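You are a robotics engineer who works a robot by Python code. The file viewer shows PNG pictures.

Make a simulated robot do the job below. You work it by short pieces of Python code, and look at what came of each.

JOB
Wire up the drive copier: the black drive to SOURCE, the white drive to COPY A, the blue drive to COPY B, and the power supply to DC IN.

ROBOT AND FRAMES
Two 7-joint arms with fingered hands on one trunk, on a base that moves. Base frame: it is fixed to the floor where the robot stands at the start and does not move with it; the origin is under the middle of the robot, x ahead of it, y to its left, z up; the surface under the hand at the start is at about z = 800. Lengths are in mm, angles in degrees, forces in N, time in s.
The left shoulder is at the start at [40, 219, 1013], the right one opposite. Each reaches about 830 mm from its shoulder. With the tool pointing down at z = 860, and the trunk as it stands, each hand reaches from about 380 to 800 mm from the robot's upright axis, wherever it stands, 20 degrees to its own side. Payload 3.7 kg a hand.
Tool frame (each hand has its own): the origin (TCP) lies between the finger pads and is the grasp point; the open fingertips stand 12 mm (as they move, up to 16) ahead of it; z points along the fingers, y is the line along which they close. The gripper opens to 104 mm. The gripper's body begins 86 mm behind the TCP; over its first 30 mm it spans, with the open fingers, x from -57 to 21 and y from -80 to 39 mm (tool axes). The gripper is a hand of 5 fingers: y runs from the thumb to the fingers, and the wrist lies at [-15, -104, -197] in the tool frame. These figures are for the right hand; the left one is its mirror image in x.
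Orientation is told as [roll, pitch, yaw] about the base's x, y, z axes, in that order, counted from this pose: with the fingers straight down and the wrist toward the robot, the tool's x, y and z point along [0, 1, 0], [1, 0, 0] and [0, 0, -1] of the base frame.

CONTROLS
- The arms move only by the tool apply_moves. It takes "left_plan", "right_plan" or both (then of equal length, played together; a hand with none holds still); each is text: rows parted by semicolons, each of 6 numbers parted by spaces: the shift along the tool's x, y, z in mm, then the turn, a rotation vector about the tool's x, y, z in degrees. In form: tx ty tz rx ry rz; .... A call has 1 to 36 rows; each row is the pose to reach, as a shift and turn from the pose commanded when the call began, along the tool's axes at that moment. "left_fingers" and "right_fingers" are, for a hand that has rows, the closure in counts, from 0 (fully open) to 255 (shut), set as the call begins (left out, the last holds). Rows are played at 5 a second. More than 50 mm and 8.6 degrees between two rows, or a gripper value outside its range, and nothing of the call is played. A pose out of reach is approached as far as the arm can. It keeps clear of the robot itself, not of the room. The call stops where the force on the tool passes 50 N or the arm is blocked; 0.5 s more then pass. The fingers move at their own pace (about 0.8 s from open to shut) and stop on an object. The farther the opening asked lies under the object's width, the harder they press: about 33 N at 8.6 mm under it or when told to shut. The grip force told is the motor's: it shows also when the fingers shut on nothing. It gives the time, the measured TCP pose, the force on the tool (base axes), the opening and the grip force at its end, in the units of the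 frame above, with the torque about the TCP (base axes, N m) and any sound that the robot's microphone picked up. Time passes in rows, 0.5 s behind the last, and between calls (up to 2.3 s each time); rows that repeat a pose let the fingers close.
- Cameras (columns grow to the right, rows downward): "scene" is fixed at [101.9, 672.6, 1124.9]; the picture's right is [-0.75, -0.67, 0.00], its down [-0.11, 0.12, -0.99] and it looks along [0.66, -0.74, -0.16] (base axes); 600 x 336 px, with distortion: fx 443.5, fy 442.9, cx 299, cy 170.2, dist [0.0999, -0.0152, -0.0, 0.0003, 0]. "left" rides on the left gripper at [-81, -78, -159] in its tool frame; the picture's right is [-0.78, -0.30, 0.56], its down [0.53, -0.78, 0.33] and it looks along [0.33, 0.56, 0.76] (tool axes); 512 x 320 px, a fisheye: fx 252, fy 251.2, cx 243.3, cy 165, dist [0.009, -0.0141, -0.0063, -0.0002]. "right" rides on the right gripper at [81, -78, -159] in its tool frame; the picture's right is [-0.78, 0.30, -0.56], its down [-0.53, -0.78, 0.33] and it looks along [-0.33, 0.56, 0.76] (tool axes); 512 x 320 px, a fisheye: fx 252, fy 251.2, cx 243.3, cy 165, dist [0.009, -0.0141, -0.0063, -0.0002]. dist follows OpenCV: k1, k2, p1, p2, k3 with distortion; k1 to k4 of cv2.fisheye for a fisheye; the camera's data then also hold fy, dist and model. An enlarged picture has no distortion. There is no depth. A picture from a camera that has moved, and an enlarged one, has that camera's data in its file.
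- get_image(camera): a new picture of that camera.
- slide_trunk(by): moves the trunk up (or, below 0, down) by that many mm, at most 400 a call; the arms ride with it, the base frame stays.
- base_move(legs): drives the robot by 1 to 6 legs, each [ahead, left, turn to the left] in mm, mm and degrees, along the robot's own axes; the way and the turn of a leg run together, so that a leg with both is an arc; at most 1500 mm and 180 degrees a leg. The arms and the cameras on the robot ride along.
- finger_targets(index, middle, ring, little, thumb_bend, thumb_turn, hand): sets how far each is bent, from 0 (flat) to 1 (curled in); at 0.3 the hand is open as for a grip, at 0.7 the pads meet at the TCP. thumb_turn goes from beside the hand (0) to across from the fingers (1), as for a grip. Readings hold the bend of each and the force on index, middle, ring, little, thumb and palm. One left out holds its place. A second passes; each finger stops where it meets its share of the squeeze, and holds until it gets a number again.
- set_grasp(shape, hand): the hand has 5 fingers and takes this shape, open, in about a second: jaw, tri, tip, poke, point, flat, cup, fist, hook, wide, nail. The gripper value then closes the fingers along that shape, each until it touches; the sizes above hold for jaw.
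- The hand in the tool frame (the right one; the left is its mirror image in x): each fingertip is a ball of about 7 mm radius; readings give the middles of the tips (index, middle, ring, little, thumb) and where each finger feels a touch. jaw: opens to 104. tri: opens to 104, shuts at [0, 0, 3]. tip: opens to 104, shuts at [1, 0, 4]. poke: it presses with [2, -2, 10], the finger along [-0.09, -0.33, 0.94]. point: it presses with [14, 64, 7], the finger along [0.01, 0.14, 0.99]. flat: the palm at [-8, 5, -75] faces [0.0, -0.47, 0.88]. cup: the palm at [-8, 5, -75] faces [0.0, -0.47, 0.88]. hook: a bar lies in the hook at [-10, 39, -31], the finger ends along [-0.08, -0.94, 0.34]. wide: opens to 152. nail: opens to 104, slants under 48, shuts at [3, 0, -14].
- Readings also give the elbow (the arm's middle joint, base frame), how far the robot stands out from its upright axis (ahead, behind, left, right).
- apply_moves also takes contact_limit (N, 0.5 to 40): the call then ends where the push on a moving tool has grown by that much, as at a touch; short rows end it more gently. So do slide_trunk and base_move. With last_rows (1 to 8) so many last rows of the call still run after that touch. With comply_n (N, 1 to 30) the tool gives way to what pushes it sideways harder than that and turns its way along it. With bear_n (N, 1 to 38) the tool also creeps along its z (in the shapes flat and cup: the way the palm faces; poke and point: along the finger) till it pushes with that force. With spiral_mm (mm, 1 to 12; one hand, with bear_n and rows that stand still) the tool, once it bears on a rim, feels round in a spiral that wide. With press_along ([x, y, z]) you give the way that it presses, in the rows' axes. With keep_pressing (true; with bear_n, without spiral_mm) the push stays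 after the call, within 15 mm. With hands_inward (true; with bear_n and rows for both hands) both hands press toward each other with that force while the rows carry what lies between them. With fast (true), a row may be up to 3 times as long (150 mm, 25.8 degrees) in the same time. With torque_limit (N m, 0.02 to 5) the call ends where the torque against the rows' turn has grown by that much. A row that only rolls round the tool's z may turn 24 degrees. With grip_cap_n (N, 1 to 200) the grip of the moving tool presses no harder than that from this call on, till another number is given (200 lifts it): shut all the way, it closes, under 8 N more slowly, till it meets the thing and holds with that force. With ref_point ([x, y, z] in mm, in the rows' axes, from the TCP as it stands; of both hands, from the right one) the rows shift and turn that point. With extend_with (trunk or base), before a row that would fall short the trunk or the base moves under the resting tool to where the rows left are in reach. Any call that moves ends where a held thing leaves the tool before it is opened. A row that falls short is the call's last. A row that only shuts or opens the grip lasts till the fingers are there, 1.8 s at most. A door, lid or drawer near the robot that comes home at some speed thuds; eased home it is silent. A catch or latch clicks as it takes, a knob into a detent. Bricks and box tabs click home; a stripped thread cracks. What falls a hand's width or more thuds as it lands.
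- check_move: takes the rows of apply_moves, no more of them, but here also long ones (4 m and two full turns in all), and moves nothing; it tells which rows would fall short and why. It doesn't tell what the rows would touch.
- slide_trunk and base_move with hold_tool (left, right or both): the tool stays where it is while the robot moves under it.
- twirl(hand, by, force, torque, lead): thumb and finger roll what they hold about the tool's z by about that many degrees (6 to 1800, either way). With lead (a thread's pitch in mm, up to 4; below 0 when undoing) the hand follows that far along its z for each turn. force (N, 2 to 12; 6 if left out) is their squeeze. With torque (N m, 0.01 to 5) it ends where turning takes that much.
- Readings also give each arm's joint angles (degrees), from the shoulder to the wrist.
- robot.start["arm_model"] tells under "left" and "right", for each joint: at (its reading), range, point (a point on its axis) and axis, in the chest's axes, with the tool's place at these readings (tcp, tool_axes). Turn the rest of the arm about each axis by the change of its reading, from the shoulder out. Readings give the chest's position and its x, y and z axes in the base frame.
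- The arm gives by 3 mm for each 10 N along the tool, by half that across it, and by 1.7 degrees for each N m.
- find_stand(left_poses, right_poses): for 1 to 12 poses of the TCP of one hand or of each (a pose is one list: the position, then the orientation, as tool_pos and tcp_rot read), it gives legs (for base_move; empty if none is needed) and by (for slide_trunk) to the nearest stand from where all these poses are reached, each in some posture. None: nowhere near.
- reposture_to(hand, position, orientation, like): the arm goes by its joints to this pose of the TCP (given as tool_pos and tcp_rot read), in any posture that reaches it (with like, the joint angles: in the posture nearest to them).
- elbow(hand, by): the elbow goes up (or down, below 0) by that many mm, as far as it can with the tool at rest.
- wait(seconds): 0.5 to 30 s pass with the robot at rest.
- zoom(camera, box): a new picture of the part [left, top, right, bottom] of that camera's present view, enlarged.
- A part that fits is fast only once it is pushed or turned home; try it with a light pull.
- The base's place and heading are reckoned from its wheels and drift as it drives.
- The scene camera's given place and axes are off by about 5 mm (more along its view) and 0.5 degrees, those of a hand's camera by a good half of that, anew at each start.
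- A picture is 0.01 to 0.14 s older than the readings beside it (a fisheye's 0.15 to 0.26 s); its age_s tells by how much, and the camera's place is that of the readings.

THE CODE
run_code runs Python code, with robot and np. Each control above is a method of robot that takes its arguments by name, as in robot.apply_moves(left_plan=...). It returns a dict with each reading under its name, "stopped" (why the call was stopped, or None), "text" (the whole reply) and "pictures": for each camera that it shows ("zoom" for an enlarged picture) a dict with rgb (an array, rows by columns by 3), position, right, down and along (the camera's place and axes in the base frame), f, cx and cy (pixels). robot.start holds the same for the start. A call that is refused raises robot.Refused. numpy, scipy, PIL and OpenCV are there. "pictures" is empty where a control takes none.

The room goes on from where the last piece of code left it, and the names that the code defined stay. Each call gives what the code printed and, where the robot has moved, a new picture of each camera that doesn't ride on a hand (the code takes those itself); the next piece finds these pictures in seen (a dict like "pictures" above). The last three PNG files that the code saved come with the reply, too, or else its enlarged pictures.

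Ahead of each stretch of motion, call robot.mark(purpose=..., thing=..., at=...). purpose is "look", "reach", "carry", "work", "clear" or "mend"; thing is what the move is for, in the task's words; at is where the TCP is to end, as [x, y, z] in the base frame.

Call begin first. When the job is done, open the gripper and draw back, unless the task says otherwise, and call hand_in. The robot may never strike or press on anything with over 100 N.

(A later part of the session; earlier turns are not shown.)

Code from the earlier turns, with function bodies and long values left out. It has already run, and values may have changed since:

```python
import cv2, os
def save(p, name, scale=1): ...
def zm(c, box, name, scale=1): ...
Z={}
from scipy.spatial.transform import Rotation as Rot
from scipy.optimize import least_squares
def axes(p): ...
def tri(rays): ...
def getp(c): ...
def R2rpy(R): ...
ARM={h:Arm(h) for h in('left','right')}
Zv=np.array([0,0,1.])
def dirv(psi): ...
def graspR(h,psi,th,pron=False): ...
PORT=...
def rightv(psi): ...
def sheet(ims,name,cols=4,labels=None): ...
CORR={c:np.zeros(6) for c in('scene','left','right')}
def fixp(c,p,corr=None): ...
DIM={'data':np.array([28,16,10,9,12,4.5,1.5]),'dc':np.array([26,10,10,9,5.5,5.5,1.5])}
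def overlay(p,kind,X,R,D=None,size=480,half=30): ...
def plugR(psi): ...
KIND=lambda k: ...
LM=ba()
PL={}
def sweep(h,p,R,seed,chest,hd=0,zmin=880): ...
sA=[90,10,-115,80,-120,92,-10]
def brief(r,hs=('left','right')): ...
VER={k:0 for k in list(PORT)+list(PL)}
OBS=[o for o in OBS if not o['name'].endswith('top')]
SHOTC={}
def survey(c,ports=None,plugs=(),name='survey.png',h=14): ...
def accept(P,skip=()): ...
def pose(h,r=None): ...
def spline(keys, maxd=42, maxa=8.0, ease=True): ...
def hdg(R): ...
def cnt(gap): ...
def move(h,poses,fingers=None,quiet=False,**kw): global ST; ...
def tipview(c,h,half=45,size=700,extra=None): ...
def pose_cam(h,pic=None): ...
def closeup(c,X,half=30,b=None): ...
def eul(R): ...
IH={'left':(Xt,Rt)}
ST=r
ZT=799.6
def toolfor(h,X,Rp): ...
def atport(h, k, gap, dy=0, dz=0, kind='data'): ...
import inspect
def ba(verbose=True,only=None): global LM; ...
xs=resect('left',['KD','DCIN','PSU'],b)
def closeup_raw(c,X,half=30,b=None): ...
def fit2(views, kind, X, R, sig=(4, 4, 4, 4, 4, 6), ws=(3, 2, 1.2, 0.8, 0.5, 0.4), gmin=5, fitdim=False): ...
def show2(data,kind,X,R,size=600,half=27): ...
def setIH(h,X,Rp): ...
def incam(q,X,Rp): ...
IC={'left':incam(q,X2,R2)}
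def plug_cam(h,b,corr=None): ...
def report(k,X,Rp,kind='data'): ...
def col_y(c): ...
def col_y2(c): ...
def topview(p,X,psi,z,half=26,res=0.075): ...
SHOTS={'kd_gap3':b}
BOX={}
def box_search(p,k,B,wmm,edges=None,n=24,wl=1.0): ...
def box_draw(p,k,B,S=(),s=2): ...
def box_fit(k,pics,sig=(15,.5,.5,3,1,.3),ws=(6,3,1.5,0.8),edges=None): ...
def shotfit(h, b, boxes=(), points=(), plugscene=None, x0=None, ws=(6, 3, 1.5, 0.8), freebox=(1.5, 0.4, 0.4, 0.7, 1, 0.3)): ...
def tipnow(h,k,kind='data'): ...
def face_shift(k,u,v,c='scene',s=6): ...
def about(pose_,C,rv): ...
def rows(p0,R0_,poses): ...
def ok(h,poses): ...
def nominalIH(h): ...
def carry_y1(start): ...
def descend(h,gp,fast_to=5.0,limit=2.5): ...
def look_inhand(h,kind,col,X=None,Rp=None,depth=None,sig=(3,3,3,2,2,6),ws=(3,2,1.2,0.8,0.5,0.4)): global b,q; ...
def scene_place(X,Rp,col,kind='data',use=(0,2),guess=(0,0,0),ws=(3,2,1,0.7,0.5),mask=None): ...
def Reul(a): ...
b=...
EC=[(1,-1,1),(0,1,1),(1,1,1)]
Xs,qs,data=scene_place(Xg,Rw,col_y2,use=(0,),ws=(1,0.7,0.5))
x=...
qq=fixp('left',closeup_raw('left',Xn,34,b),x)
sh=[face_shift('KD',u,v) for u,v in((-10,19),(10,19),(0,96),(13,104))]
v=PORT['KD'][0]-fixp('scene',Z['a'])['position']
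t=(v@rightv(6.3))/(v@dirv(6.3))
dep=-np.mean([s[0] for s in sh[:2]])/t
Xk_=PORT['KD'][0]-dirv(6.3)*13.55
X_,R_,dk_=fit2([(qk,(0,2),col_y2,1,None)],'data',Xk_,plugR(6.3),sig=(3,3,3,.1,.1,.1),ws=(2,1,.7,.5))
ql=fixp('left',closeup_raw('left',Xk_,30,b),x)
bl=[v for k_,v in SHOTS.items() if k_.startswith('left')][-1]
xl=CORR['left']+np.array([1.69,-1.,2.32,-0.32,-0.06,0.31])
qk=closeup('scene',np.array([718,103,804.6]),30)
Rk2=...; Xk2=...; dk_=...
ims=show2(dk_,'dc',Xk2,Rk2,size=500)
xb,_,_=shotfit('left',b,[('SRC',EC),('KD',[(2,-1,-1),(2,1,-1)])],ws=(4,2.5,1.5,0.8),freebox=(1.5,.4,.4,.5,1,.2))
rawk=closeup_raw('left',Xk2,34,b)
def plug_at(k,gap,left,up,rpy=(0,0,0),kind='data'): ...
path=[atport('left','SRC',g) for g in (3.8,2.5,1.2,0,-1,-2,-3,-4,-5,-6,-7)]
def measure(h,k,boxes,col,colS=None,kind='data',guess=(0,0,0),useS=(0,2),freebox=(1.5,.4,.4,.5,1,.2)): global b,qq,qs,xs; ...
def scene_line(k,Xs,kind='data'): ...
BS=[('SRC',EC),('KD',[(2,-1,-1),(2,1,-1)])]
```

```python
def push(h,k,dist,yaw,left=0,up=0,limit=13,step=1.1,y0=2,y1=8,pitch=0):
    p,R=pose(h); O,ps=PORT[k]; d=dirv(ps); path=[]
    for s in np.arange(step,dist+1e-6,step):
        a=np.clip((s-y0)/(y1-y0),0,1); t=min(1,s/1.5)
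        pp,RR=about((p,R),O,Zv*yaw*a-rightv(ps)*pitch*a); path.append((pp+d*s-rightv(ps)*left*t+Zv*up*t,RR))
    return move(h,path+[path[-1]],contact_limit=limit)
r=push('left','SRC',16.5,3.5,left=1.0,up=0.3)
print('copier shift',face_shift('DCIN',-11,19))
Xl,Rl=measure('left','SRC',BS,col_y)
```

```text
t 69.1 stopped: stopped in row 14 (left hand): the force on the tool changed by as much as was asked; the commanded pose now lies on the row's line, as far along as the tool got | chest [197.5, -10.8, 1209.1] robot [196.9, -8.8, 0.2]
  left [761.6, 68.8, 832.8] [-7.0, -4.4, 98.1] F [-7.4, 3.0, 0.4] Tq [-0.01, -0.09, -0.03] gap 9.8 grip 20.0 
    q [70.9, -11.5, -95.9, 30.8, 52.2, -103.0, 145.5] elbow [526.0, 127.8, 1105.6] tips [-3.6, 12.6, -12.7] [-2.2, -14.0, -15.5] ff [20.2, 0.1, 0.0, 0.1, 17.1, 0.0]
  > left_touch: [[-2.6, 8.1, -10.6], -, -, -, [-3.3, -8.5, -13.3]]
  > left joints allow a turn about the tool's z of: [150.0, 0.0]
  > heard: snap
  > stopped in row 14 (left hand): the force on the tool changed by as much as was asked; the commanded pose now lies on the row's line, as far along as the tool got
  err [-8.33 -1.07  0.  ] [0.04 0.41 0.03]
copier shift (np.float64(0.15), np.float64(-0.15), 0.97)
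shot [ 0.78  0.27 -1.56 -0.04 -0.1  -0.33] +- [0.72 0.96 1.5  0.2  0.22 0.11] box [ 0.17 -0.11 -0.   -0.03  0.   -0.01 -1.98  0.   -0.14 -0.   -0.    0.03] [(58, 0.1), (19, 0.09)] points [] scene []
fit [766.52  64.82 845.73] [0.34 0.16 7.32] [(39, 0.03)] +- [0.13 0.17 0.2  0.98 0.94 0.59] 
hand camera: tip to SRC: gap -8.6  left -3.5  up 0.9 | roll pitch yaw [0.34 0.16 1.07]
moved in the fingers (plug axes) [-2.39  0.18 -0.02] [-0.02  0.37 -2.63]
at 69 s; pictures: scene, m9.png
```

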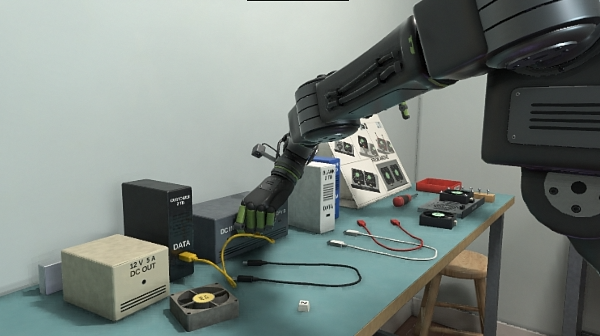

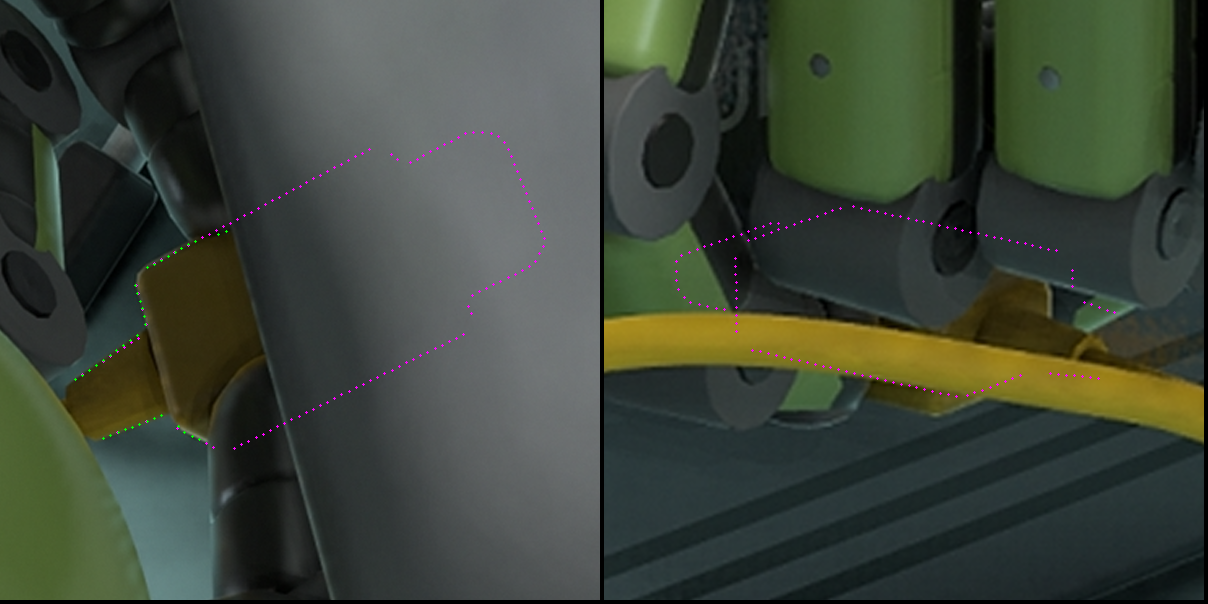

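```python
def release(h,k,gap,back=2.5,side=0):
    p,R=pose(h); ps=PORT[k][1]; d=dirv(ps); e=-d*back-rightv(ps)*side
    return move(h,[(p+e*t,R) for t in(0.5,0.9,1,1)],cnt(gap),quiet=True)
robot.mark(purpose='clear',thing='yellow data cable plug in SOURCE',at=[600,300,1020])
r=release('left','SRC',25,back=3,side=1.5); brief(r,('left',))
p,R=pose('left'); d=dirv(6.25)
keys=[(p,R),(p-d*10+Zv*32,R),(np.array([705,110,940.]),graspR('left',-8,8)),(np.array([600,300,1020.]),graspR('left',-41,8))]
path=spline(keys); print(len(path))
if r['left_finger_gap']>21 and ok('left',path):
    r=move('left',path)
    zm('scene',[160,205,300,300],'zs.png',2)
    save(getp('left'),'l1.png',2)
```

```text
t 70.9 stopped: None | chest [200.1, -11.6, 1209.8] robot [196.8, -8.8, 0.2]
  left [760.0, 69.5, 833.5] [-7.0, -4.4, 98.0] F [0.3, -0.2, 0.2] Tq [0.01, -0.03, 0.0] gap 24.9 grip 0.1 
    q [71.0, -9.6, -95.6, 34.7, 52.3, -104.3, 147.2] elbow [528.5, 138.1, 1107.8] tips [-1.6, 20.0, -12.4] [-2.0, -20.2, -13.9] ff [0.0, 0.0, 0.0, 0.0, 0.1, 0.1]
  > left joints allow a turn about the tool's z of: [150.0, -10.0]
11
every row is in reach
t 74.2 stopped: None | chest [197.8, -10.9, 1211.1] robot [196.8, -8.8, 0.2]
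  left [600.1, 300.6, 1021.1] [-8.2, 0.0, 48.8] F [-0.2, 0.4, 0.0] Tq [0.04, 0.02, 0.03] gap 24.9 grip 0.0 
    q [108.3, 71.1, -109.5, 136.6, 55.5, -92.9, 116.8] elbow [350.7, 505.0, 1244.8] tips [-1.6, 20.0, -12.4] [-2.0, -20.2, -13.9] ff [0.0, 0.0, 0.0, 0.0, 0.0, 0.0]
  > left joints allow a turn about the tool's z of: [270.0, -60.0]
  err [0.1 0.6 1.1] [-0.13 -0.15 -0.2 ]
zs.png 3.52 times; it has an f, cx and cy of its own (332, 600, 3) {'position': array([ 101.9,  672.6, 1124.9]), 'right': array([-0.75, -0.67,  0.  ]), 'down': array([-0.11,  0.12, -0.99]), 'along': array([ 0.66, -0.74, -0.16]), 'f': 1560.2, 'cx': 540.4, 'cy': -121.6, 'age_s': 0.047}
at 74 s; pictures: scene, zs.png, l1.png
```

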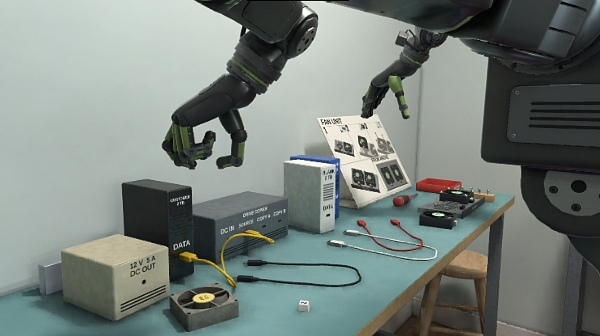

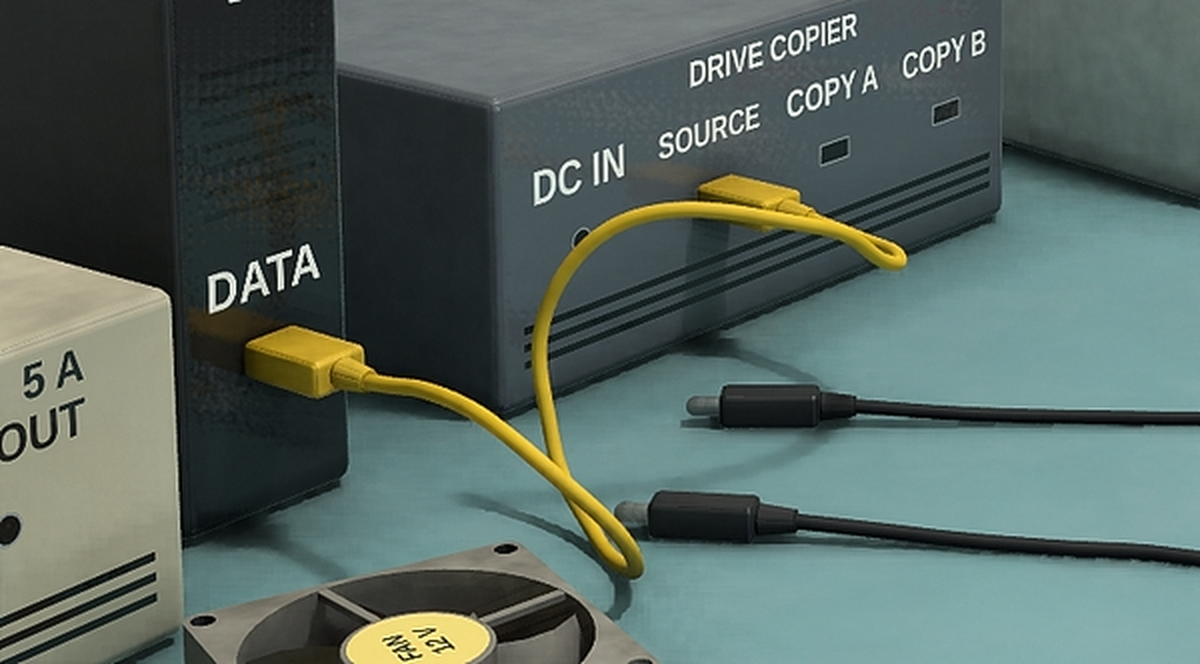

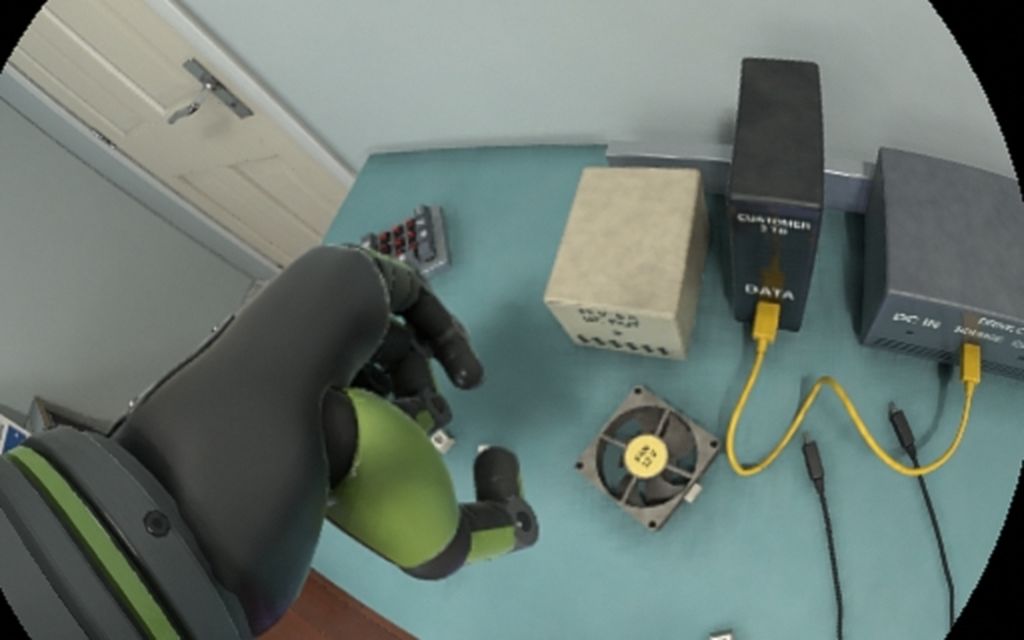

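```python
VER['SRC']+=0
Pa=survey('left',ports=['PSU','DCIN'],plugs=['k1'],name='s1.png'); accept(Pa,skip=('k1',))
nominalIH('right')
ch=np.array(ST['chest position'])
def gpose(h,k):
    X,Rp=PL[k]; return toolfor(h,np.r_[X[:2],ZT+5],plugR(hdg(Rp)))
RP={'w2':gpose('right','w2'),'w1':gpose('right','w1'),'r2':gpose('right','r2')}
for k in('WD','CPA','CPB'):
    RP[k]=about(atport('right',k,-15),PORT[k][0],[0,0,-4]); RP[k+'look']=atport('right',k,85)
for dch in ([0,0,0],[45,0,0],[45,40,0],[45,70,0],[30,70,-40],[60,40,0]):
    print(dch,' '.join('%s %.0f'%(k,sweep('right',v[0],v[1],sA,ch+dch,0)[0]) for k,v in RP.items()))
g=(RP['w2'][0]+[0,0,25],RP['w2'][1]); path=spline([pose('right'),(np.array([640,-250,1000.]),graspR('right',50,5)),g]); ok('right',path)
m,qA,el=sweep('right',np.array([620,-230,1050.]),graspR('right',40,8),sA,ch+[45,50,0],0); print(m,qA,el)
q0=np.array(ST['right_joint angles'])
for t in np.linspace(0,1,9):
    x_,R_,ps_,_=ARM['right'].fk(q0+(qA-q0)*t); print(np.round(x_+ch+[45,50,0]),np.round(R_[:,2],2),'wrist',np.round(ps_[5]+ch+[45,50,0]),'elbow',np.round(ps_[3]+ch+[45,50,0]))
```

```text
left PSU score 0.98 [ 2.88 -0.54] cos 0.35
left DCIN score 0.92 [ 2.49 -0.28] cos 0.44
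left k1 [ 0.71 -2.6   0.  ] (62, 0.026710259311650265)
[0, 0, 0] w2 26 w1 23 r2 24 WD 24 WDlook 22 CPA -99 CPAlook 13 CPB 6 CPBlook 20
[45, 0, 0] w2 23 w1 23 r2 23 WD 23 WDlook 20 CPA 4 CPAlook 14 CPB 16 CPBlook 21
[45, 40, 0] w2 25 w1 22 r2 25 WD 23 WDlook 21 CPA 13 CPAlook 19 CPB 21 CPBlook 22
[45, 70, 0] w2 25 w1 23 r2 25 WD 24 WDlook 20 CPA 18 CPAlook 21 CPB 24 CPBlook 22
[30, 70, -40] w2 25 w1 22 r2 23 WD 23 WDlook 20 CPA 17 CPAlook 22 CPB 25 CPBlook 21
[60, 40, 0] w2 24 w1 21 r2 25 WD 23 WDlook 21 CPA 15 CPAlook 19 CPB 22 CPBlook 21
right hand would fall short: row 8, 9, 10, 11, 12 (row 8: joint 1, 2 at its end (1 is at the shoulder); short by 11.0 mm and 2.0 degrees; another posture of the arm reaches the last pose; with extend_with the robot looks for a place from which the rows are in reach)
2.731082263999724 [ 143.34   52.1  -142.42  141.27 -109.84   81.14  -45.21] [ 416.04 -421.85 1367.  ]
[ 744. -284. 1085.] [ 0. -0. -1.] wrist [ 639. -299. 1283.] elbow [ 393. -423. 1382.]
[ 696. -367. 1088.] [ 0.02  0.13 -0.99] wrist [ 588. -369. 1283.] elbow [ 319. -457. 1362.]
[ 656. -383. 1058.] [ 0.06  0.32 -0.95] wrist [ 550. -400. 1254.] elbow [ 274. -481. 1312.]
[ 641. -342. 1024.] [ 0.07  0.51 -0.86] wrist [ 541. -388. 1218.] elbow [ 269. -494. 1254.]
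[ 639. -270. 1006.] [ 0.02  0.62 -0.78] wrist [ 550. -344. 1197.] elbow [ 300. -496. 1212.]
[ 635. -201. 1004.] [-0.05  0.64 -0.77] wrist [ 560. -283. 1198.] elbow [ 352. -489. 1202.]
[ 624. -163. 1009.] [-0.09  0.55 -0.83] wrist [ 557. -225. 1213.] elbow [ 401. -473. 1230.]
[ 618. -172. 1019.] [-0.04  0.36 -0.93] wrist [ 541. -187. 1228.] elbow [ 428. -450. 1291.]
[ 620. -230. 1050.] [ 0.11  0.09 -0.99] wrist [ 520. -177. 1243.] elbow [ 416. -422. 1367.]
at 74 s; pictures: scene, s1.png
```

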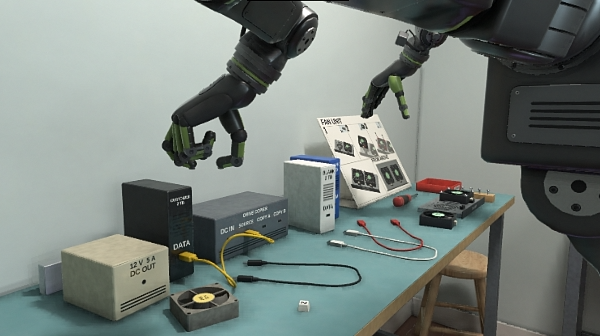

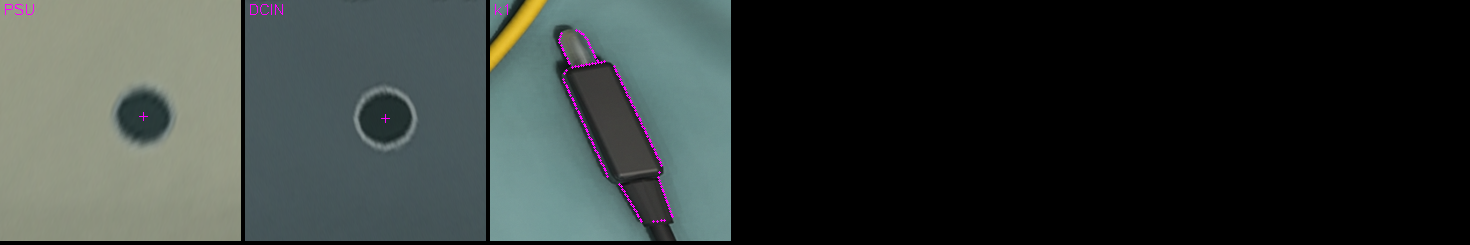

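```python
chn=ch+[45,55,0]
tgt=(np.array([635,-200,945.]),graspR('right',18,8))
m,qA,el=sweep('right',tgt[0],tgt[1],sA,chn,0); print(m,qA,el)
for t in np.linspace(0,1,9):
    x_,R_,ps_,_=ARM['right'].fk(q0+(qA-q0)*t); print(np.round(x_+chn),np.round(R_[:,2],2),'cam',np.round(x_+chn+R_@[81,-78,-159]),'wrist',np.round(ps_[5]+chn),'elbow',np.round(ps_[3]+chn))
print(R2rpy(tgt[1]))
zm('scene',[375,15,450,75],'zs.png',1.5)
```

```text
14.416005804237585 [ 110.18   39.27 -130.12  129.58 -113.95   92.48  -14.37] [ 525.41 -363.03 1288.47]
[ 744. -279. 1085.] [ 0. -0. -1.] cam [ 666. -198. 1244.] wrist [ 639. -294. 1283.] elbow [ 393. -418. 1382.]
[ 694. -366. 1065.] [-0.01  0.17 -0.99] cam [ 660. -289. 1240.] wrist [ 595. -370. 1266.] elbow [ 328. -456. 1352.]
[ 651. -385. 1015.] [ 0.01  0.38 -0.92] cam [ 650. -342. 1205.] wrist [ 564. -403. 1220.] elbow [ 291. -480. 1296.]
[ 629. -345.  961.] [ 0.02  0.57 -0.82] cam [ 654. -346. 1154.] wrist [ 557. -389. 1168.] elbow [ 290. -491. 1233.]
[ 622. -271.  924.] [-0.02  0.67 -0.74] cam [ 668. -301. 1110.] wrist [ 570. -338. 1131.] elbow [ 323. -488. 1182.]
[ 615. -196.  907.] [-0.09  0.68 -0.73] cam [ 681. -229. 1087.] wrist [ 585. -265. 1118.] elbow [ 380. -471. 1158.]
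[ 607. -151.  903.] [-0.13  0.58 -0.8 ] cam [ 681. -159. 1083.] wrist [ 588. -192. 1122.] elbow [ 445. -444. 1170.]
[ 611. -153.  910.] [-0.07  0.36 -0.93] cam [ 673. -115. 1091.] wrist [ 577. -137. 1131.] elbow [ 498. -407. 1216.]
[ 635. -200.  945.] [ 0.13  0.04 -0.99] cam [ 666. -108. 1114.] wrist [ 563. -114. 1138.] elbow [ 525. -363. 1288.]
[  8.   0. -72.]
zs.png 5.60 times; it has an f, cx and cy of its own (332, 600, 3) {'position': array([ 101.9,  672.6, 1124.9]), 'right': array([-0.75, -0.67,  0.  ]), 'down': array([-0.11,  0.12, -0.99]), 'along': array([ 0.66, -0.74, -0.16]), 'f': 2481.5, 'cx': -325.6, 'cy': 857.0, 'age_s': 0.047}
at 74 s; pictures: zs.png
```

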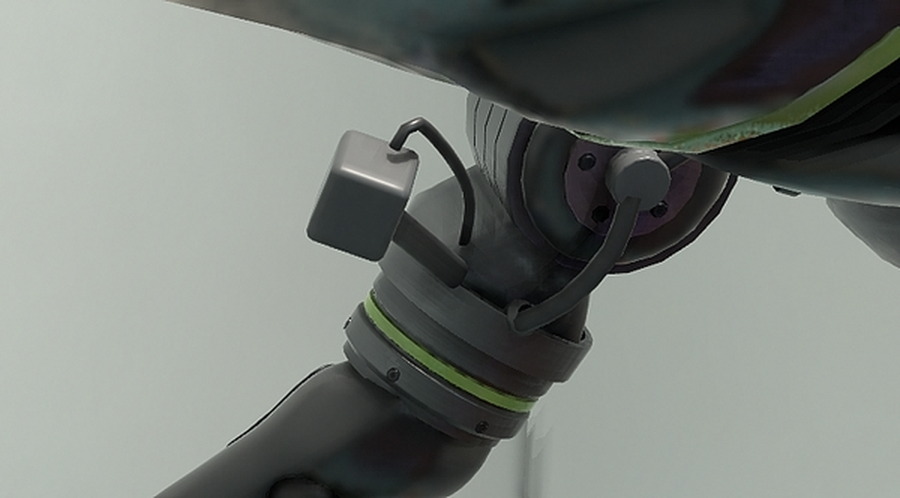

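```python
robot.mark(purpose='reach',thing='white data cable plug, for the white drive',at=[684,-186,793])
r=robot.base_move(legs=[[45,55,0]]); ST=r; brief(r,()); STAND=2
if not r['stopped']:
    r=robot.set_grasp(shape='nail',hand='right'); ST=r
    try:
        r=robot.reposture_to(hand='right',position=[float(v) for v in tgt[0]],orientation=[float(v) for v in R2rpy(tgt[1])],like=[float(v) for v in qA]); ST=r; brief(r)
    except robot.Refused as e: print('refused',e)
    save(getp('right'),'r1.png',2)
    Pa=survey('right',ports=['WD','BD','CPB','CPA'],plugs=['w1','w2','r1','r2'],name='s1.png',h=18)
    Pb=survey('left',ports=['PSU','DCIN'],name='s2.png',h=18)
```

```text
t 75.8 stopped: None | chest [246.1, 47.0, 1211.3] robot [243.1, 47.5, 0.1]
t 82.4 stopped: None | chest [243.1, 46.4, 1211.0] robot [242.9, 47.3, 0.1]
  left [645.6, 357.2, 1020.8] [-8.2, 0.0, 48.9] F [0.6, 0.8, 0.3] Tq [-0.01, 0.0, 0.02] gap 24.9 grip 0.0 
    q [107.9, 71.2, -109.2, 136.5, 55.4, -93.0, 116.7] elbow [397.8, 556.8, 1240.3] tips [-1.6, 20.0, -12.4] [-2.0, -20.2, -13.9] ff [0.1, 0.1, 0.0, 0.0, 0.0, 0.0]
  right [635.4, -198.5, 945.2] [7.8, 0.0, -72.0] F [-0.2, -0.2, -0.4] Tq [-0.01, 0.02, -0.01] gap 103.8 grip 0.1 
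    q [109.1, 40.6, -128.3, 130.2, -114.4, 94.2, -15.0] elbow [523.3, -367.7, 1282.4] tips [0.3, 57.8, 2.3] [0.4, -60.7, 2.9] ff [0.1, 0.0, 0.0, 0.0, 0.1, 0.0]
right WD score 0.99 [0.39 2.73] cos 0.27
right BD score 0.92 [0.67 1.01] cos 0.34
right w1 [-0.81  0.6  -0.01] (88, 0.1403725820252254)
right w2 [-0.7  -0.01  0.  ] (102, 0.15220351700627707)
right r1 [-0.99 -0.34  0.  ] (114, 0.15664210324742733)
right r2 [-1.   -0.65 -0.  ] (112, 0.08219916483367185)
left PSU score 0.98 [-0.06  4.94] cos 0.23
left DCIN score 0.90 [2.83 4.78] cos 0.31
at 82 s; pictures: scene, r1.png, s1.png, s2.png
```

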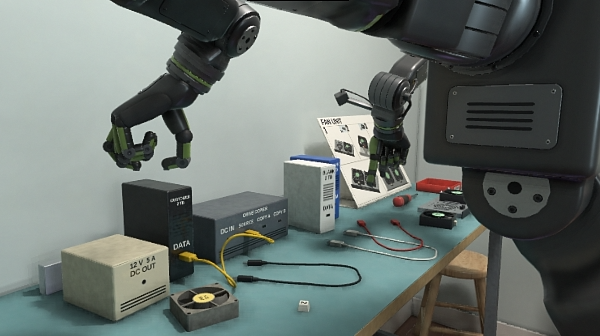

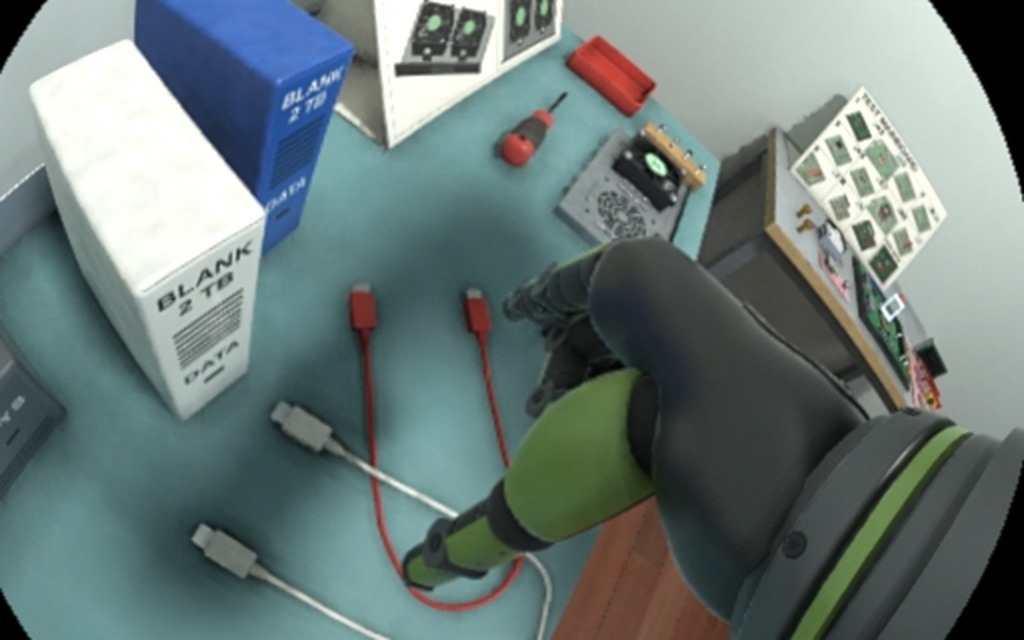

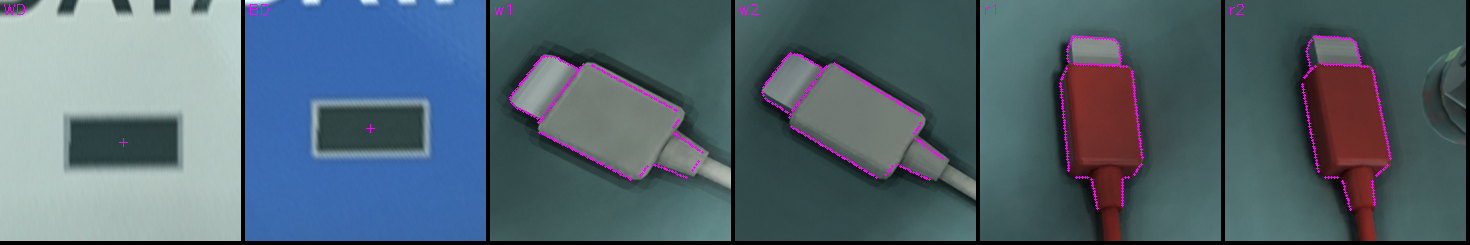

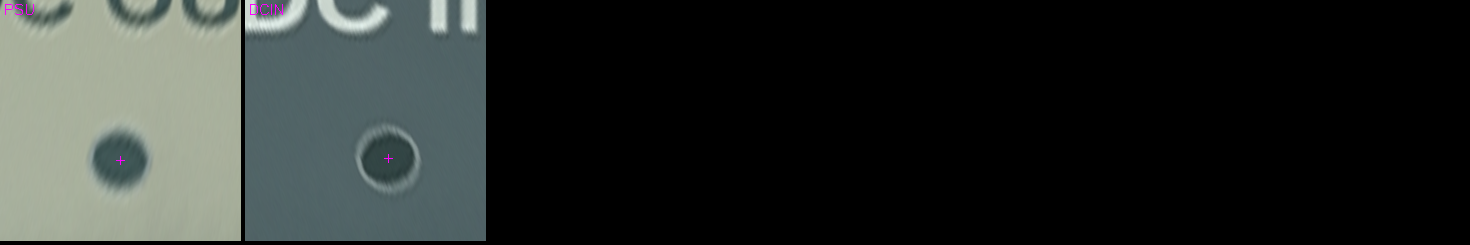

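```python
src=inspect.getsource(ba) if False else None
SHSIG=np.array([1.3,1.3,1.3,.2,.2,.2])
def ba(verbose=True,only=None):
    global LM
    names=sorted({o['name'] for o in OBS}); names=[n for n in names if len({o['shot'] for o in OBS if o['name']==n})>1]
    ob=[o for o in OBS if o['name'] in names]; cams=['scene','left','right']; ns=STAND
    shots=sorted({o['shot'] for o in ob if o['c']!='scene'},key=lambda s:s[-3:] if s[-3:].isdigit() else '000'); nh=len(shots)
    L0=np.array([tri([(o['pos'],o['M'].T@o['d']) for o in ob if o['name']==n])[0] for n in names])
    pos=np.array([o['pos'] for o in ob]); M=np.array([o['M'] for o in ob]); d=np.array([o['d'] for o in ob]); w=np.array([o['w'] for o in ob])
    ci=np.array([cams.index(o['c']) for o in ob]); li=np.array([names.index(o['name']) for o in ob]); st=np.array([o['stand'] for o in ob])
    hi=np.array([shots.index(o['shot']) if o['c']!='scene' else nh for o in ob])
    isport=np.array([n.split('.')[0] in PORT for n in names]); flat=np.array([n.endswith('.0') for n in names])&~isport
    a=18; b=a+6*ns; c_=b+6*nh; e=c_+2
    def res(x):
        C=x[:a].reshape(3,6); S=np.vstack([x[a:b].reshape(ns,6),np.zeros((1,6))]); Hs=np.vstack([x[b:c_].reshape(nh,6),np.zeros((1,6))]); L=x[e:].reshape(-1,3)
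        Ct=C[ci]+Hs[hi]
        o=pos+np.einsum('nij,ni->nj',M,Ct[:,:3]); dd=np.einsum('nij,ni->nj',M,Rot.from_rotvec(np.radians(Ct[:,3:])).apply(d))
        s=S[np.where(ci==0,ns,st)]; Rs=Rot.from_rotvec(np.radians(s[:,3:])); o=Rs.apply(o)+s[:,:3]; dd=Rs.apply(dd)
        r=np.cross(L[li]-o,dd)
        pr=np.r_[C[0]/[8,8,10,.7,.7,.7],C[1]/[2.5,2.5,3.5,.3,.3,.3],C[2]/[2.5,2.5,3.5,.3,.3,.3],((S[:ns]-S[1:])/[3,3,.2,.02,.02,.3]).ravel(),(Hs[:nh]/SHSIG).ravel(),
                 (L[isport,2]-x[c_])/0.15,(L[flat,2]-x[c_+1])/0.3,(x[c_+1]-5-ZT)/0.4]
        return np.r_[(r*w[:,None]/0.12).ravel(),pr],r
    x=np.r_[np.zeros(c_),845,805,L0.ravel()]
    sol=least_squares(lambda x:res(x)[0],x,loss='soft_l1',f_scale=3); x=sol.x; r=np.linalg.norm(res(x)[1],axis=1)
    sd=np.sqrt(np.diag(np.linalg.inv(sol.jac.T@sol.jac)))
    for i,c in enumerate(cams):
        CORR[c]=x[6*i:6*i+6]
        if verbose: print(c,CORR[c],'+-',sd[6*i:6*i+6])
    for i,s in enumerate(shots): SHOTC[s]=x[b+6*i:b+6*i+6]
    LM={n:x[e+3*i:e+3+3*i] for i,n in enumerate(names)}
    if verbose:
        print('stands',x[a:b],'port z, plug z',x[c_:e],sd[c_:e])
        for s in shots[-3:]: print(' shot',s,SHOTC[s])
    v=LM['CPB.0']-LM['DCIN.0']; dy=np.degrees(np.arctan2(v[1],v[0]))+90-PORT['SRC'][1]
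    for k in PORT: PORT[k][1]+=dy
    for i,n in enumerate(names):
        k,v=n.split('.')
        if k in PORT and v=='0': PORT[k][0]=LM[n]+dirv(PORT[k][1])*SLID.get(k,0)
        elif k in PL and int(v)==VER[k]: PL[k]=(LM[n].copy(),PL[k][1])
        if verbose and int(v)==VER[k] and (only is None or k in only): print(n,LM[n],'+-',sd[e+3*i:e+3+3*i],'res',r[li==i][-8:])
SLID={'KD':2.44}
accept(Pa,skip=('w1','w2','r1','r2')); accept([(c,p,k,uv,s,st_,0.25,g) for c,p,k,uv,s,st_,w,g in Pa if k in PL]); accept(Pb); ba(); print({k:round(v[1],2) for k,v in PORT.items()})
b=getp('right'); SHOTS['r_pre']=b; xr=CORR['right']+SHOTC[Pa[0][4]]
BOX['WD']=BOX['KD'].copy(); print(BOX['KD'])
pics=[fixp('right',b,xr),fixp('scene',Z['c'])]
SS=[box_search(p,'WD',BOX['WD'],2) for p in pics]
sheet([box_draw(p,'WD',BOX['WD'],S,1.7) for p,S in zip(pics,SS)],'box.png',2)
```

```text
scene [ 3.11  1.25  0.1   0.07  0.1  -0.38] +- [2.79 1.09 2.51 0.06 0.17 0.07]
left [-1.61 -0.9   2.03  0.01 -0.06  0.17] +- [0.81 0.83 0.97 0.12 0.13 0.14]
right [-0.58  1.35  0.99  0.14  0.12 -0.16] +- [1.41 1.21 1.12 0.16 0.14 0.16]
stands [-2.75  0.01  0.01 -0.   -0.01  0.12 -0.79  0.27 -0.    0.   -0.   -0.03] port z, plug z [844.81 804.63] [0.46 0.39]
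 shot left007 [-0.79 -0.07  0.35  0.   -0.15 -0.02]
 shot right008 [-0.17  0.13  0.49 -0.03 -0.01  0.03]
 shot left009 [-0.13 -0.32 -0.12  0.01 -0.01 -0.08]
BD.0 [ 797.07 -258.75  844.81] +- [1.64 1.66 0.47] res [0.01 0.04 0.07 0.04]
CPA.0 [785.62  13.31 844.8 ] +- [1.3  1.39 0.47] res [0.04 0.02 0.02 0.02 0.02]
CPB.0 [791.86 -43.39 844.82] +- [1.34 1.43 0.47] res [0.03 0.04 0.01 0.01 0.03 0.02]
DCIN.0 [773.33 124.72 844.8 ] +- [1.28 1.36 0.47] res [0.05 0.01 0.03 0.03 0.07 0.04 0.   0.01]
PSU.0 [706.86 340.47 844.8 ] +- [1.44 1.43 0.47] res [0.   0.01 0.01 0.01]
SRC.0 [779.37  69.99 844.81] +- [1.28 1.37 0.47] res [0.02 0.01 0.01 0.02 0.01]
WD.0 [ 740.56 -158.31  844.78] +- [1.46 1.5  0.44] res [0.06 0.05 0.06 0.05 0.05 0.03 0.05]
k1.0 [671.96 169.27 804.5 ] +- [1.31 1.35 0.46] res [0.18 0.26 0.13]
r1.0 [ 720.17 -272.44  804.6 ] +- [1.67 1.64 0.44] res [0.09 0.11 0.08 0.07 0.36 0.05 0.27]
r2.0 [ 661.16 -340.63  804.59] +- [1.82 1.74 0.44] res [0.03 0.1  0.12 0.2  0.02 0.15]
w1.0 [668.09 -97.31 804.59] +- [1.41 1.43 0.43] res [0.13 0.16 0.06 0.11 0.06 0.36]
w2.0 [ 687.62 -185.25  804.83] +- [1.53 1.52 0.44] res [0.16 0.28 0.08 0.22 0.36 0.19]
{'KD': np.float64(6.34), 'SRC': np.float64(6.29), 'CPA': np.float64(6.29), 'CPB': np.float64(6.29), 'DCIN': np.float64(6.29), 'WD': np.float64(-2.86), 'BD': np.float64(6.24), 'PSU': np.float64(8.64)}
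[132.15  27.84  27.22 121.51  43.5    3.32]
at 82 s; pictures: none, as the robot has not moved
```

View /workdir/runs/start0/box.png

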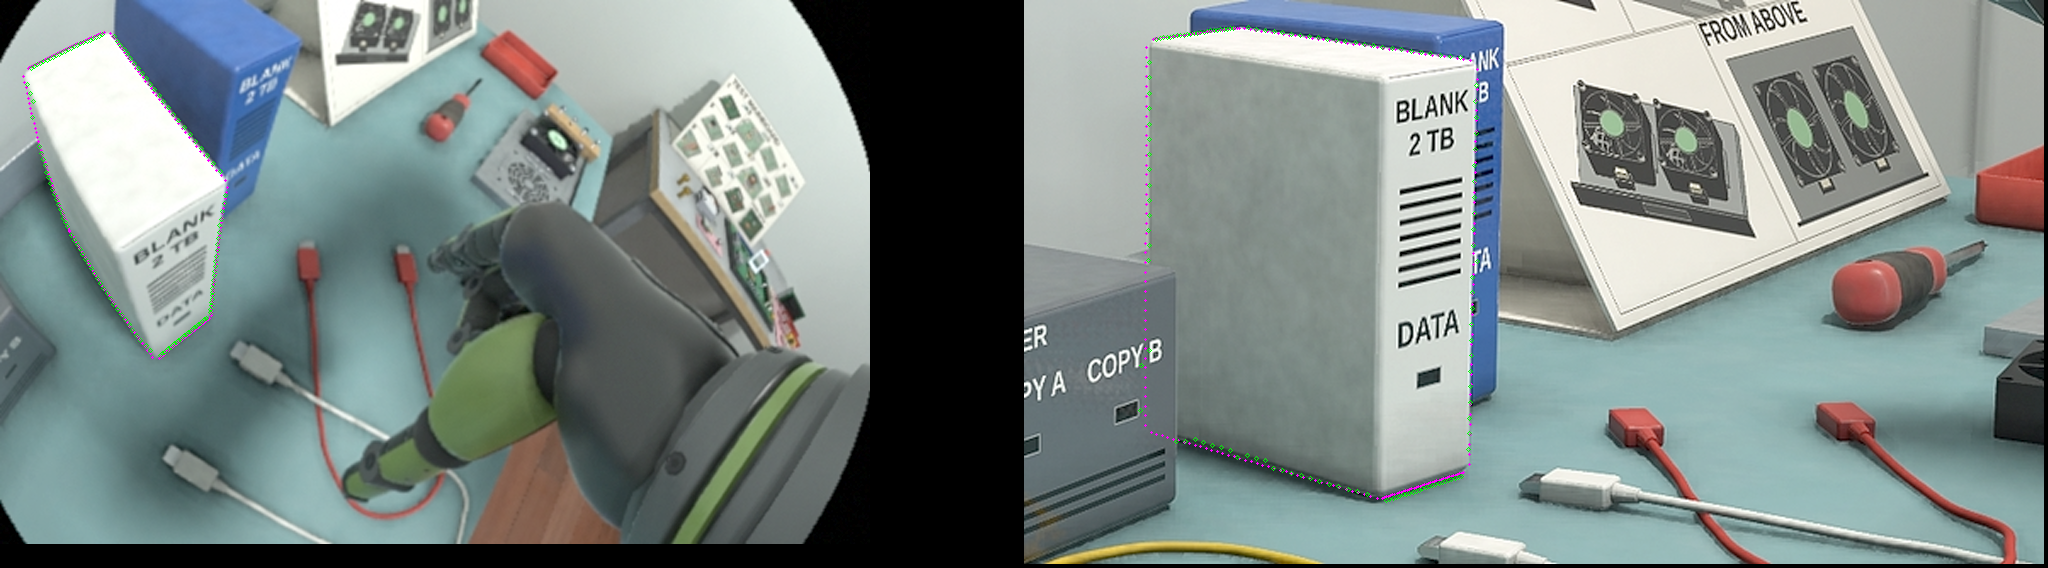

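```python
BOX['WD']=np.array([130,27,27,121.5,43,3.3])
SS=box_fit('WD',pics,sig=(2,.7,.7,1,1,.3),ws=(2,1.2,0.8)); BOX['BD']=BOX['WD'].copy()
def pregrasp(h,k,up=22):
    nominalIH(h); g=gpose(h,k); return (g[0]+Zv*up,g[1])
g=pregrasp('right','w2'); p,R=pose('right')
path=spline([(p,R),(np.array([672,-190,865.]),g[1]),g],maxd=26)
if ok('right',path):
    r=move('right',path,cnt(27))
    def relplug(h,k,col=None,ws=(3,2,1.2,0.8,0.5),X=None,psi=None,use=(0,1,2)):
        # the lying plug as the hand camera sees it, against the tool pose of that same picture
        global b
        b=getp(h); X=np.r_[(PL[k][0] if X is None else np.array(X))[:2],ZT+5]; psi=hdg(PL[k][1]) if psi is None else psi
        pc,Rc=pose_cam(h,b); dz=(pose(h)[0][2]-pc[2])/2
        q=closeup(h,X,32,b); X1,R1,data=fit2([(q,use,col,1,None)],KIND(k),X-Zv*dz,plugR(psi),sig=(6,6,.05,.3,.3,15),ws=ws)
        IHs=IH[h]; want=toolfor(h,X1,plugR(hdg(R1))); shift=(want[0]-pc)[:2]
        print('camera asks for a shift of',shift,'| map asks',(gpose(h,k)[0]-pose(h)[0])[:2],'| heading %.1f'%hdg(R1),'| reading',pose(h)[0],'camera',pc)
        return shift,hdg(R1),show2(data,KIND(k),X1,R1)
    shift,psi,ims=relplug('right','w2'); sheet(ims+[tipview('scene','right',half=40,size=600,extra=[('data',)+PL['w2']])],'w2a.png',2)
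```

```text
WD box [130.12  28.36  27.41 122.15  41.36   4.11]
every row is in reach
t 84.3 stopped: None | chest [243.7, 46.6, 1211.8] robot [242.9, 47.3, 0.1]
  right [684.0, -188.4, 813.2] [8.0, 0.2, -77.3] F [0.1, -0.8, -0.7] Tq [-0.03, -0.01, -0.04] gap 26.4 grip 0.2 
    q [86.9, 31.1, -127.2, 105.8, -124.6, 87.0, -12.5] elbow [562.4, -320.6, 1186.7] tips [3.3, 16.5, -14.9] [2.1, -20.7, -16.0] ff [0.0, 0.0, 0.1, 0.1, 0.0, 0.0]
  > right joints allow a turn about the tool's z of: [220.0, -50.0]
  err [-0.57 -1.45 -1.22] [0.2  0.04 0.27]
fit [ 689.3  -184.04  804.7 ] [ 0.07  0.18 13.32] [(133, 0.06)] +- [0.04 0.03 0.05 0.29 0.29 0.17] 
camera asks for a shift of [2.55 0.84] | map asks [0.57 1.45] | heading 13.3 | reading [ 684.  -188.4  813.2] camera [ 683.73 -186.62  813.37]
at 84 s; pictures: scene, w2a.png
```

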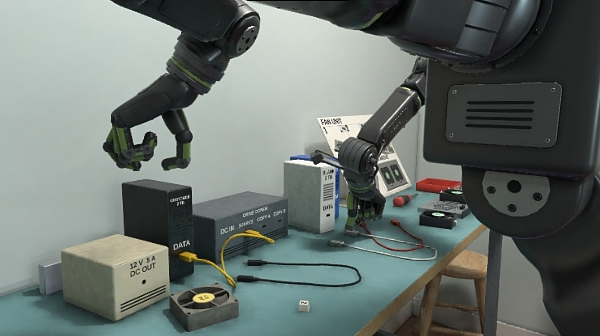

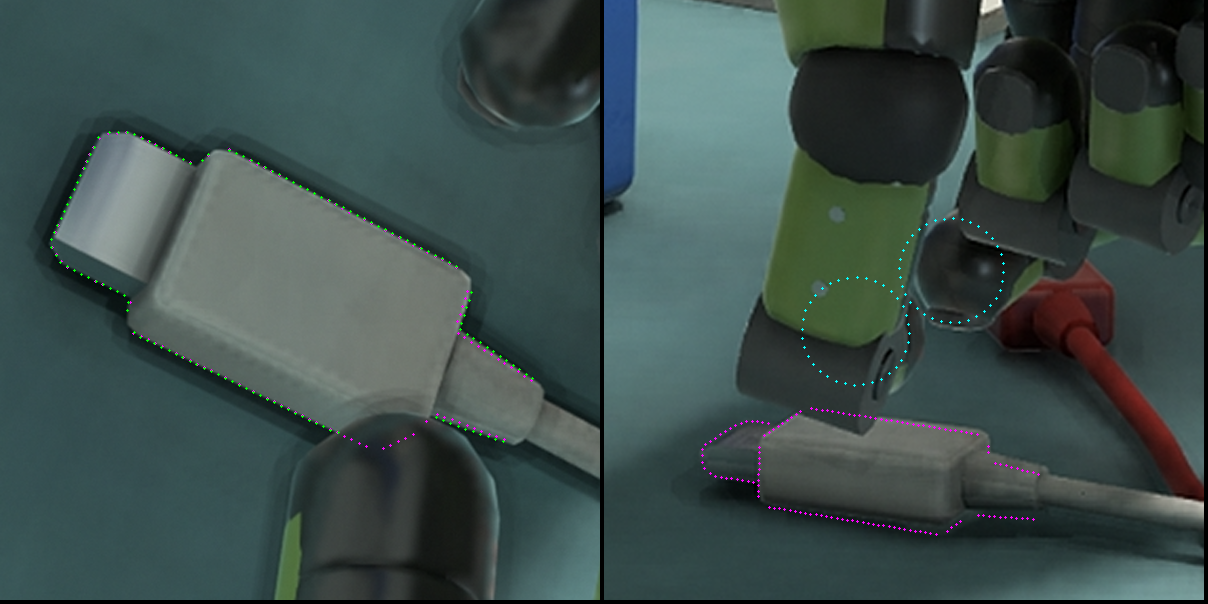

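```python
def pick(h,shift,psi,cap=16,z=792.6):
    p,R=pose(h); gp=(np.r_[p[:2]+shift,z],graspR(h,psi,8))
    r=descend(h,gp)
    if r['stopped'] and abs(pose(h)[0][2]-z)<2.8 and max(r[h+'_finger forces'][1:4]+r[h+'_finger forces'][5:])<0.4:
        move(h,[pose(h)]*5,255,grip_cap_n=cap); return True
    return False
if pick('right',np.array([1.5,1.0]),12.9):
    pc,Rc=pose_cam('right'); nominalIH('right')
    ims=look_inhand('right','data',None,pc+Rc@IH['right'][0],Rc@IH['right'][1])
    sheet(ims+[tipview('scene','right',half=32,size=600)],'w2b.png',2)
```

```text
t 87.1 stopped: stopped in row 10 (right hand): the force on the tool changed by as much as was asked; the commanded pose now lies on the row's line, as far along as the tool got | chest [243.5, 46.7, 1211.8] robot [242.9, 47.3, 0.1]
  right [685.7, -188.3, 793.4] [8.2, -0.3, -77.3] F [-1.0, 0.1, 0.2] Tq [-0.01, -0.02, 0.02] gap 26.9 grip 0.0 
    q [84.1, 29.5, -127.8, 102.5, -126.3, 85.6, -11.8] elbow [564.8, -317.3, 1172.8] tips [2.3, 20.7, -14.2] [2.1, -21.1, -14.9] ff [0.1, 0.0, 0.0, 0.0, 0.7, 0.0]
  > right_touch: [-, -, -, -, [-3.2, -23.1, -8.3]]
  > right joints allow a turn about the tool's z of: [220.0, -50.0]
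  > stopped in row 10 (right hand): the force on the tool changed by as much as was asked; the commanded pose now lies on the row's line, as far along as the tool got
  err [ 0.2 -0.9  4. ] [-0.25 -0.26 -0.2 ]
t 89.1 stopped: None | chest [243.5, 46.7, 1211.8] robot [242.9, 47.3, 0.1]
  right [685.7, -188.3, 793.4] [8.2, -0.3, -77.3] F [-0.3, -0.2, 0.4] Tq [-0.01, 0.0, -0.04] gap 11.3 grip 16.0 
    q [84.1, 29.5, -127.8, 102.4, -126.3, 85.7, -11.8] elbow [562.2, -317.5, 1174.1] tips [2.7, 12.2, -14.6] [4.1, -14.7, -16.0] ff [14.9, 0.0, 0.0, 0.0, 14.9, 0.0]
  > left_mean force: [-0.04, 0.05, 0.01]
  > right_mean force: [-0.22, -0.03, 0.44]
  > right_touch: [[1.3, 7.3, -10.8], -, -, -, [3.7, -7.8, -12.5]]
  > right joints allow a turn about the tool's z of: [220.0, -50.0]
  err [0. 0. 0.] [0. 0. 0.]
fit [ 689.78 -185.44  806.94] [2.21 1.69 8.08] [(120, 0.04)] +- [0.08 0.15 0.29 1.23 0.69 0.39] 
in camera [ -0.17  27.79 178.  ] range 180.2 | in tool [  6.08  -1.1  -12.85] | turn to tool [ 2.63  1.93 -4.55]
at 89 s; pictures: scene, w2b.png
```

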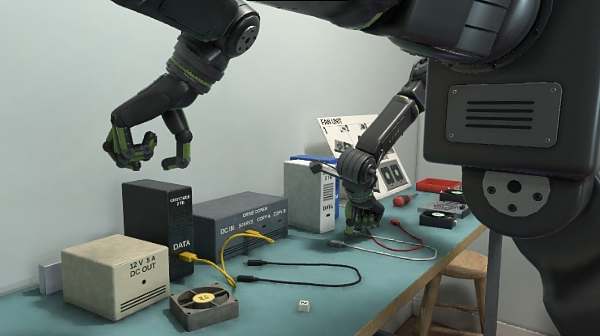

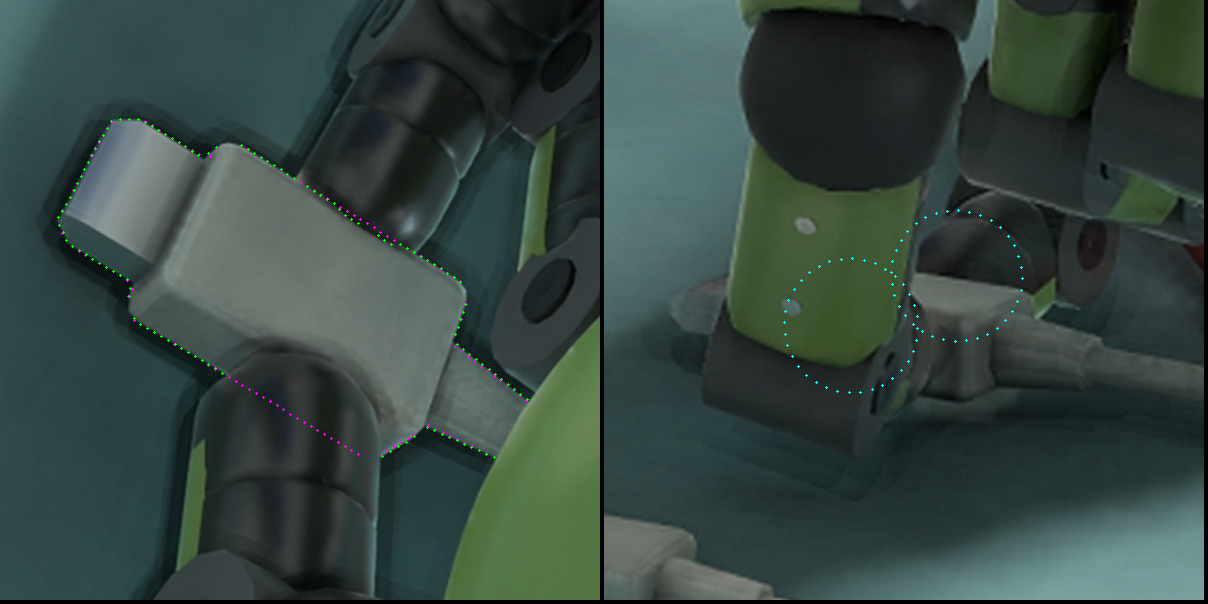

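```python
VER['w2']+=1
def ih_from_cam(h,damp=(0.7,0.7,1.0)):
    pc,Rc=pose_cam(h,b); Xw,Rw=plug_cam(h,b); base=graspR(h,0,8).T; e=eul(base.T@Rc.T@Rw)*damp
    IH[h]=(Rc.T@(Xw-pc),base@Reul(e))
ih_from_cam('right')
p,R=pose('right'); e=atport('right','WD',6); m_=atport('right','WD',20,dy=-9,dz=-6)
path=spline([(p,R),(p+[0,2,18],R),m_,e],maxd=14)
if ok('right',path+[about(atport('right','WD',-15),PORT['WD'][0],[0,0,-4])]):
    robot.mark(purpose='carry',thing='white data cable plug, to the white drive',at=[722,-158,833])
    r=move('right',path)
    b=getp('right'); SHOTS['wd6']=b; Xw,Rw=plug_cam('right',b); report('WD',Xw,Rw); tipnow('right','WD')
    sheet([box_draw(fixp('right',b),'WD',BOX['WD'],s=2)],'r2.png',1)
    sheet([overlay(closeup(c,Xw,35),'data',Xw,Rw,size=650,half=35) for c in('right','scene')],'w2c.png',2)
```

```text
every row is in reach
t 91.4 stopped: None | chest [243.8, 47.0, 1211.8] robot [242.9, 47.3, 0.1]
  right [708.8, -158.5, 830.6] [9.1, -1.7, -88.1] F [-0.4, -0.4, -0.4] Tq [-0.01, 0.0, -0.01] gap 11.2 grip 15.7 
    q [85.7, 23.5, -121.3, 95.8, -115.6, 93.9, -8.4] elbow [577.3, -285.7, 1181.5] tips [2.7, 12.2, -14.6] [4.1, -14.7, -16.0] ff [14.4, 0.0, 0.1, 0.0, 14.7, 0.1]
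  > right_touch: [[1.6, 7.6, -10.8], -, -, -, [4.2, -8.4, -12.1]]
  > right joints allow a turn about the tool's z of: [210.0, -70.0]
  err [ 0.75  0.05 -0.56] [0.24 0.11 0.21]
tip to WD: gap 5.5  left 0.5  up -1.1 | roll pitch yaw [0.84 0.7  0.22]
tip to WD: gap 5.2  left 0.1  up -0.6 | roll pitch yaw [0.23 0.12 0.21]
at 91 s; pictures: scene, r2.png, w2c.png
```

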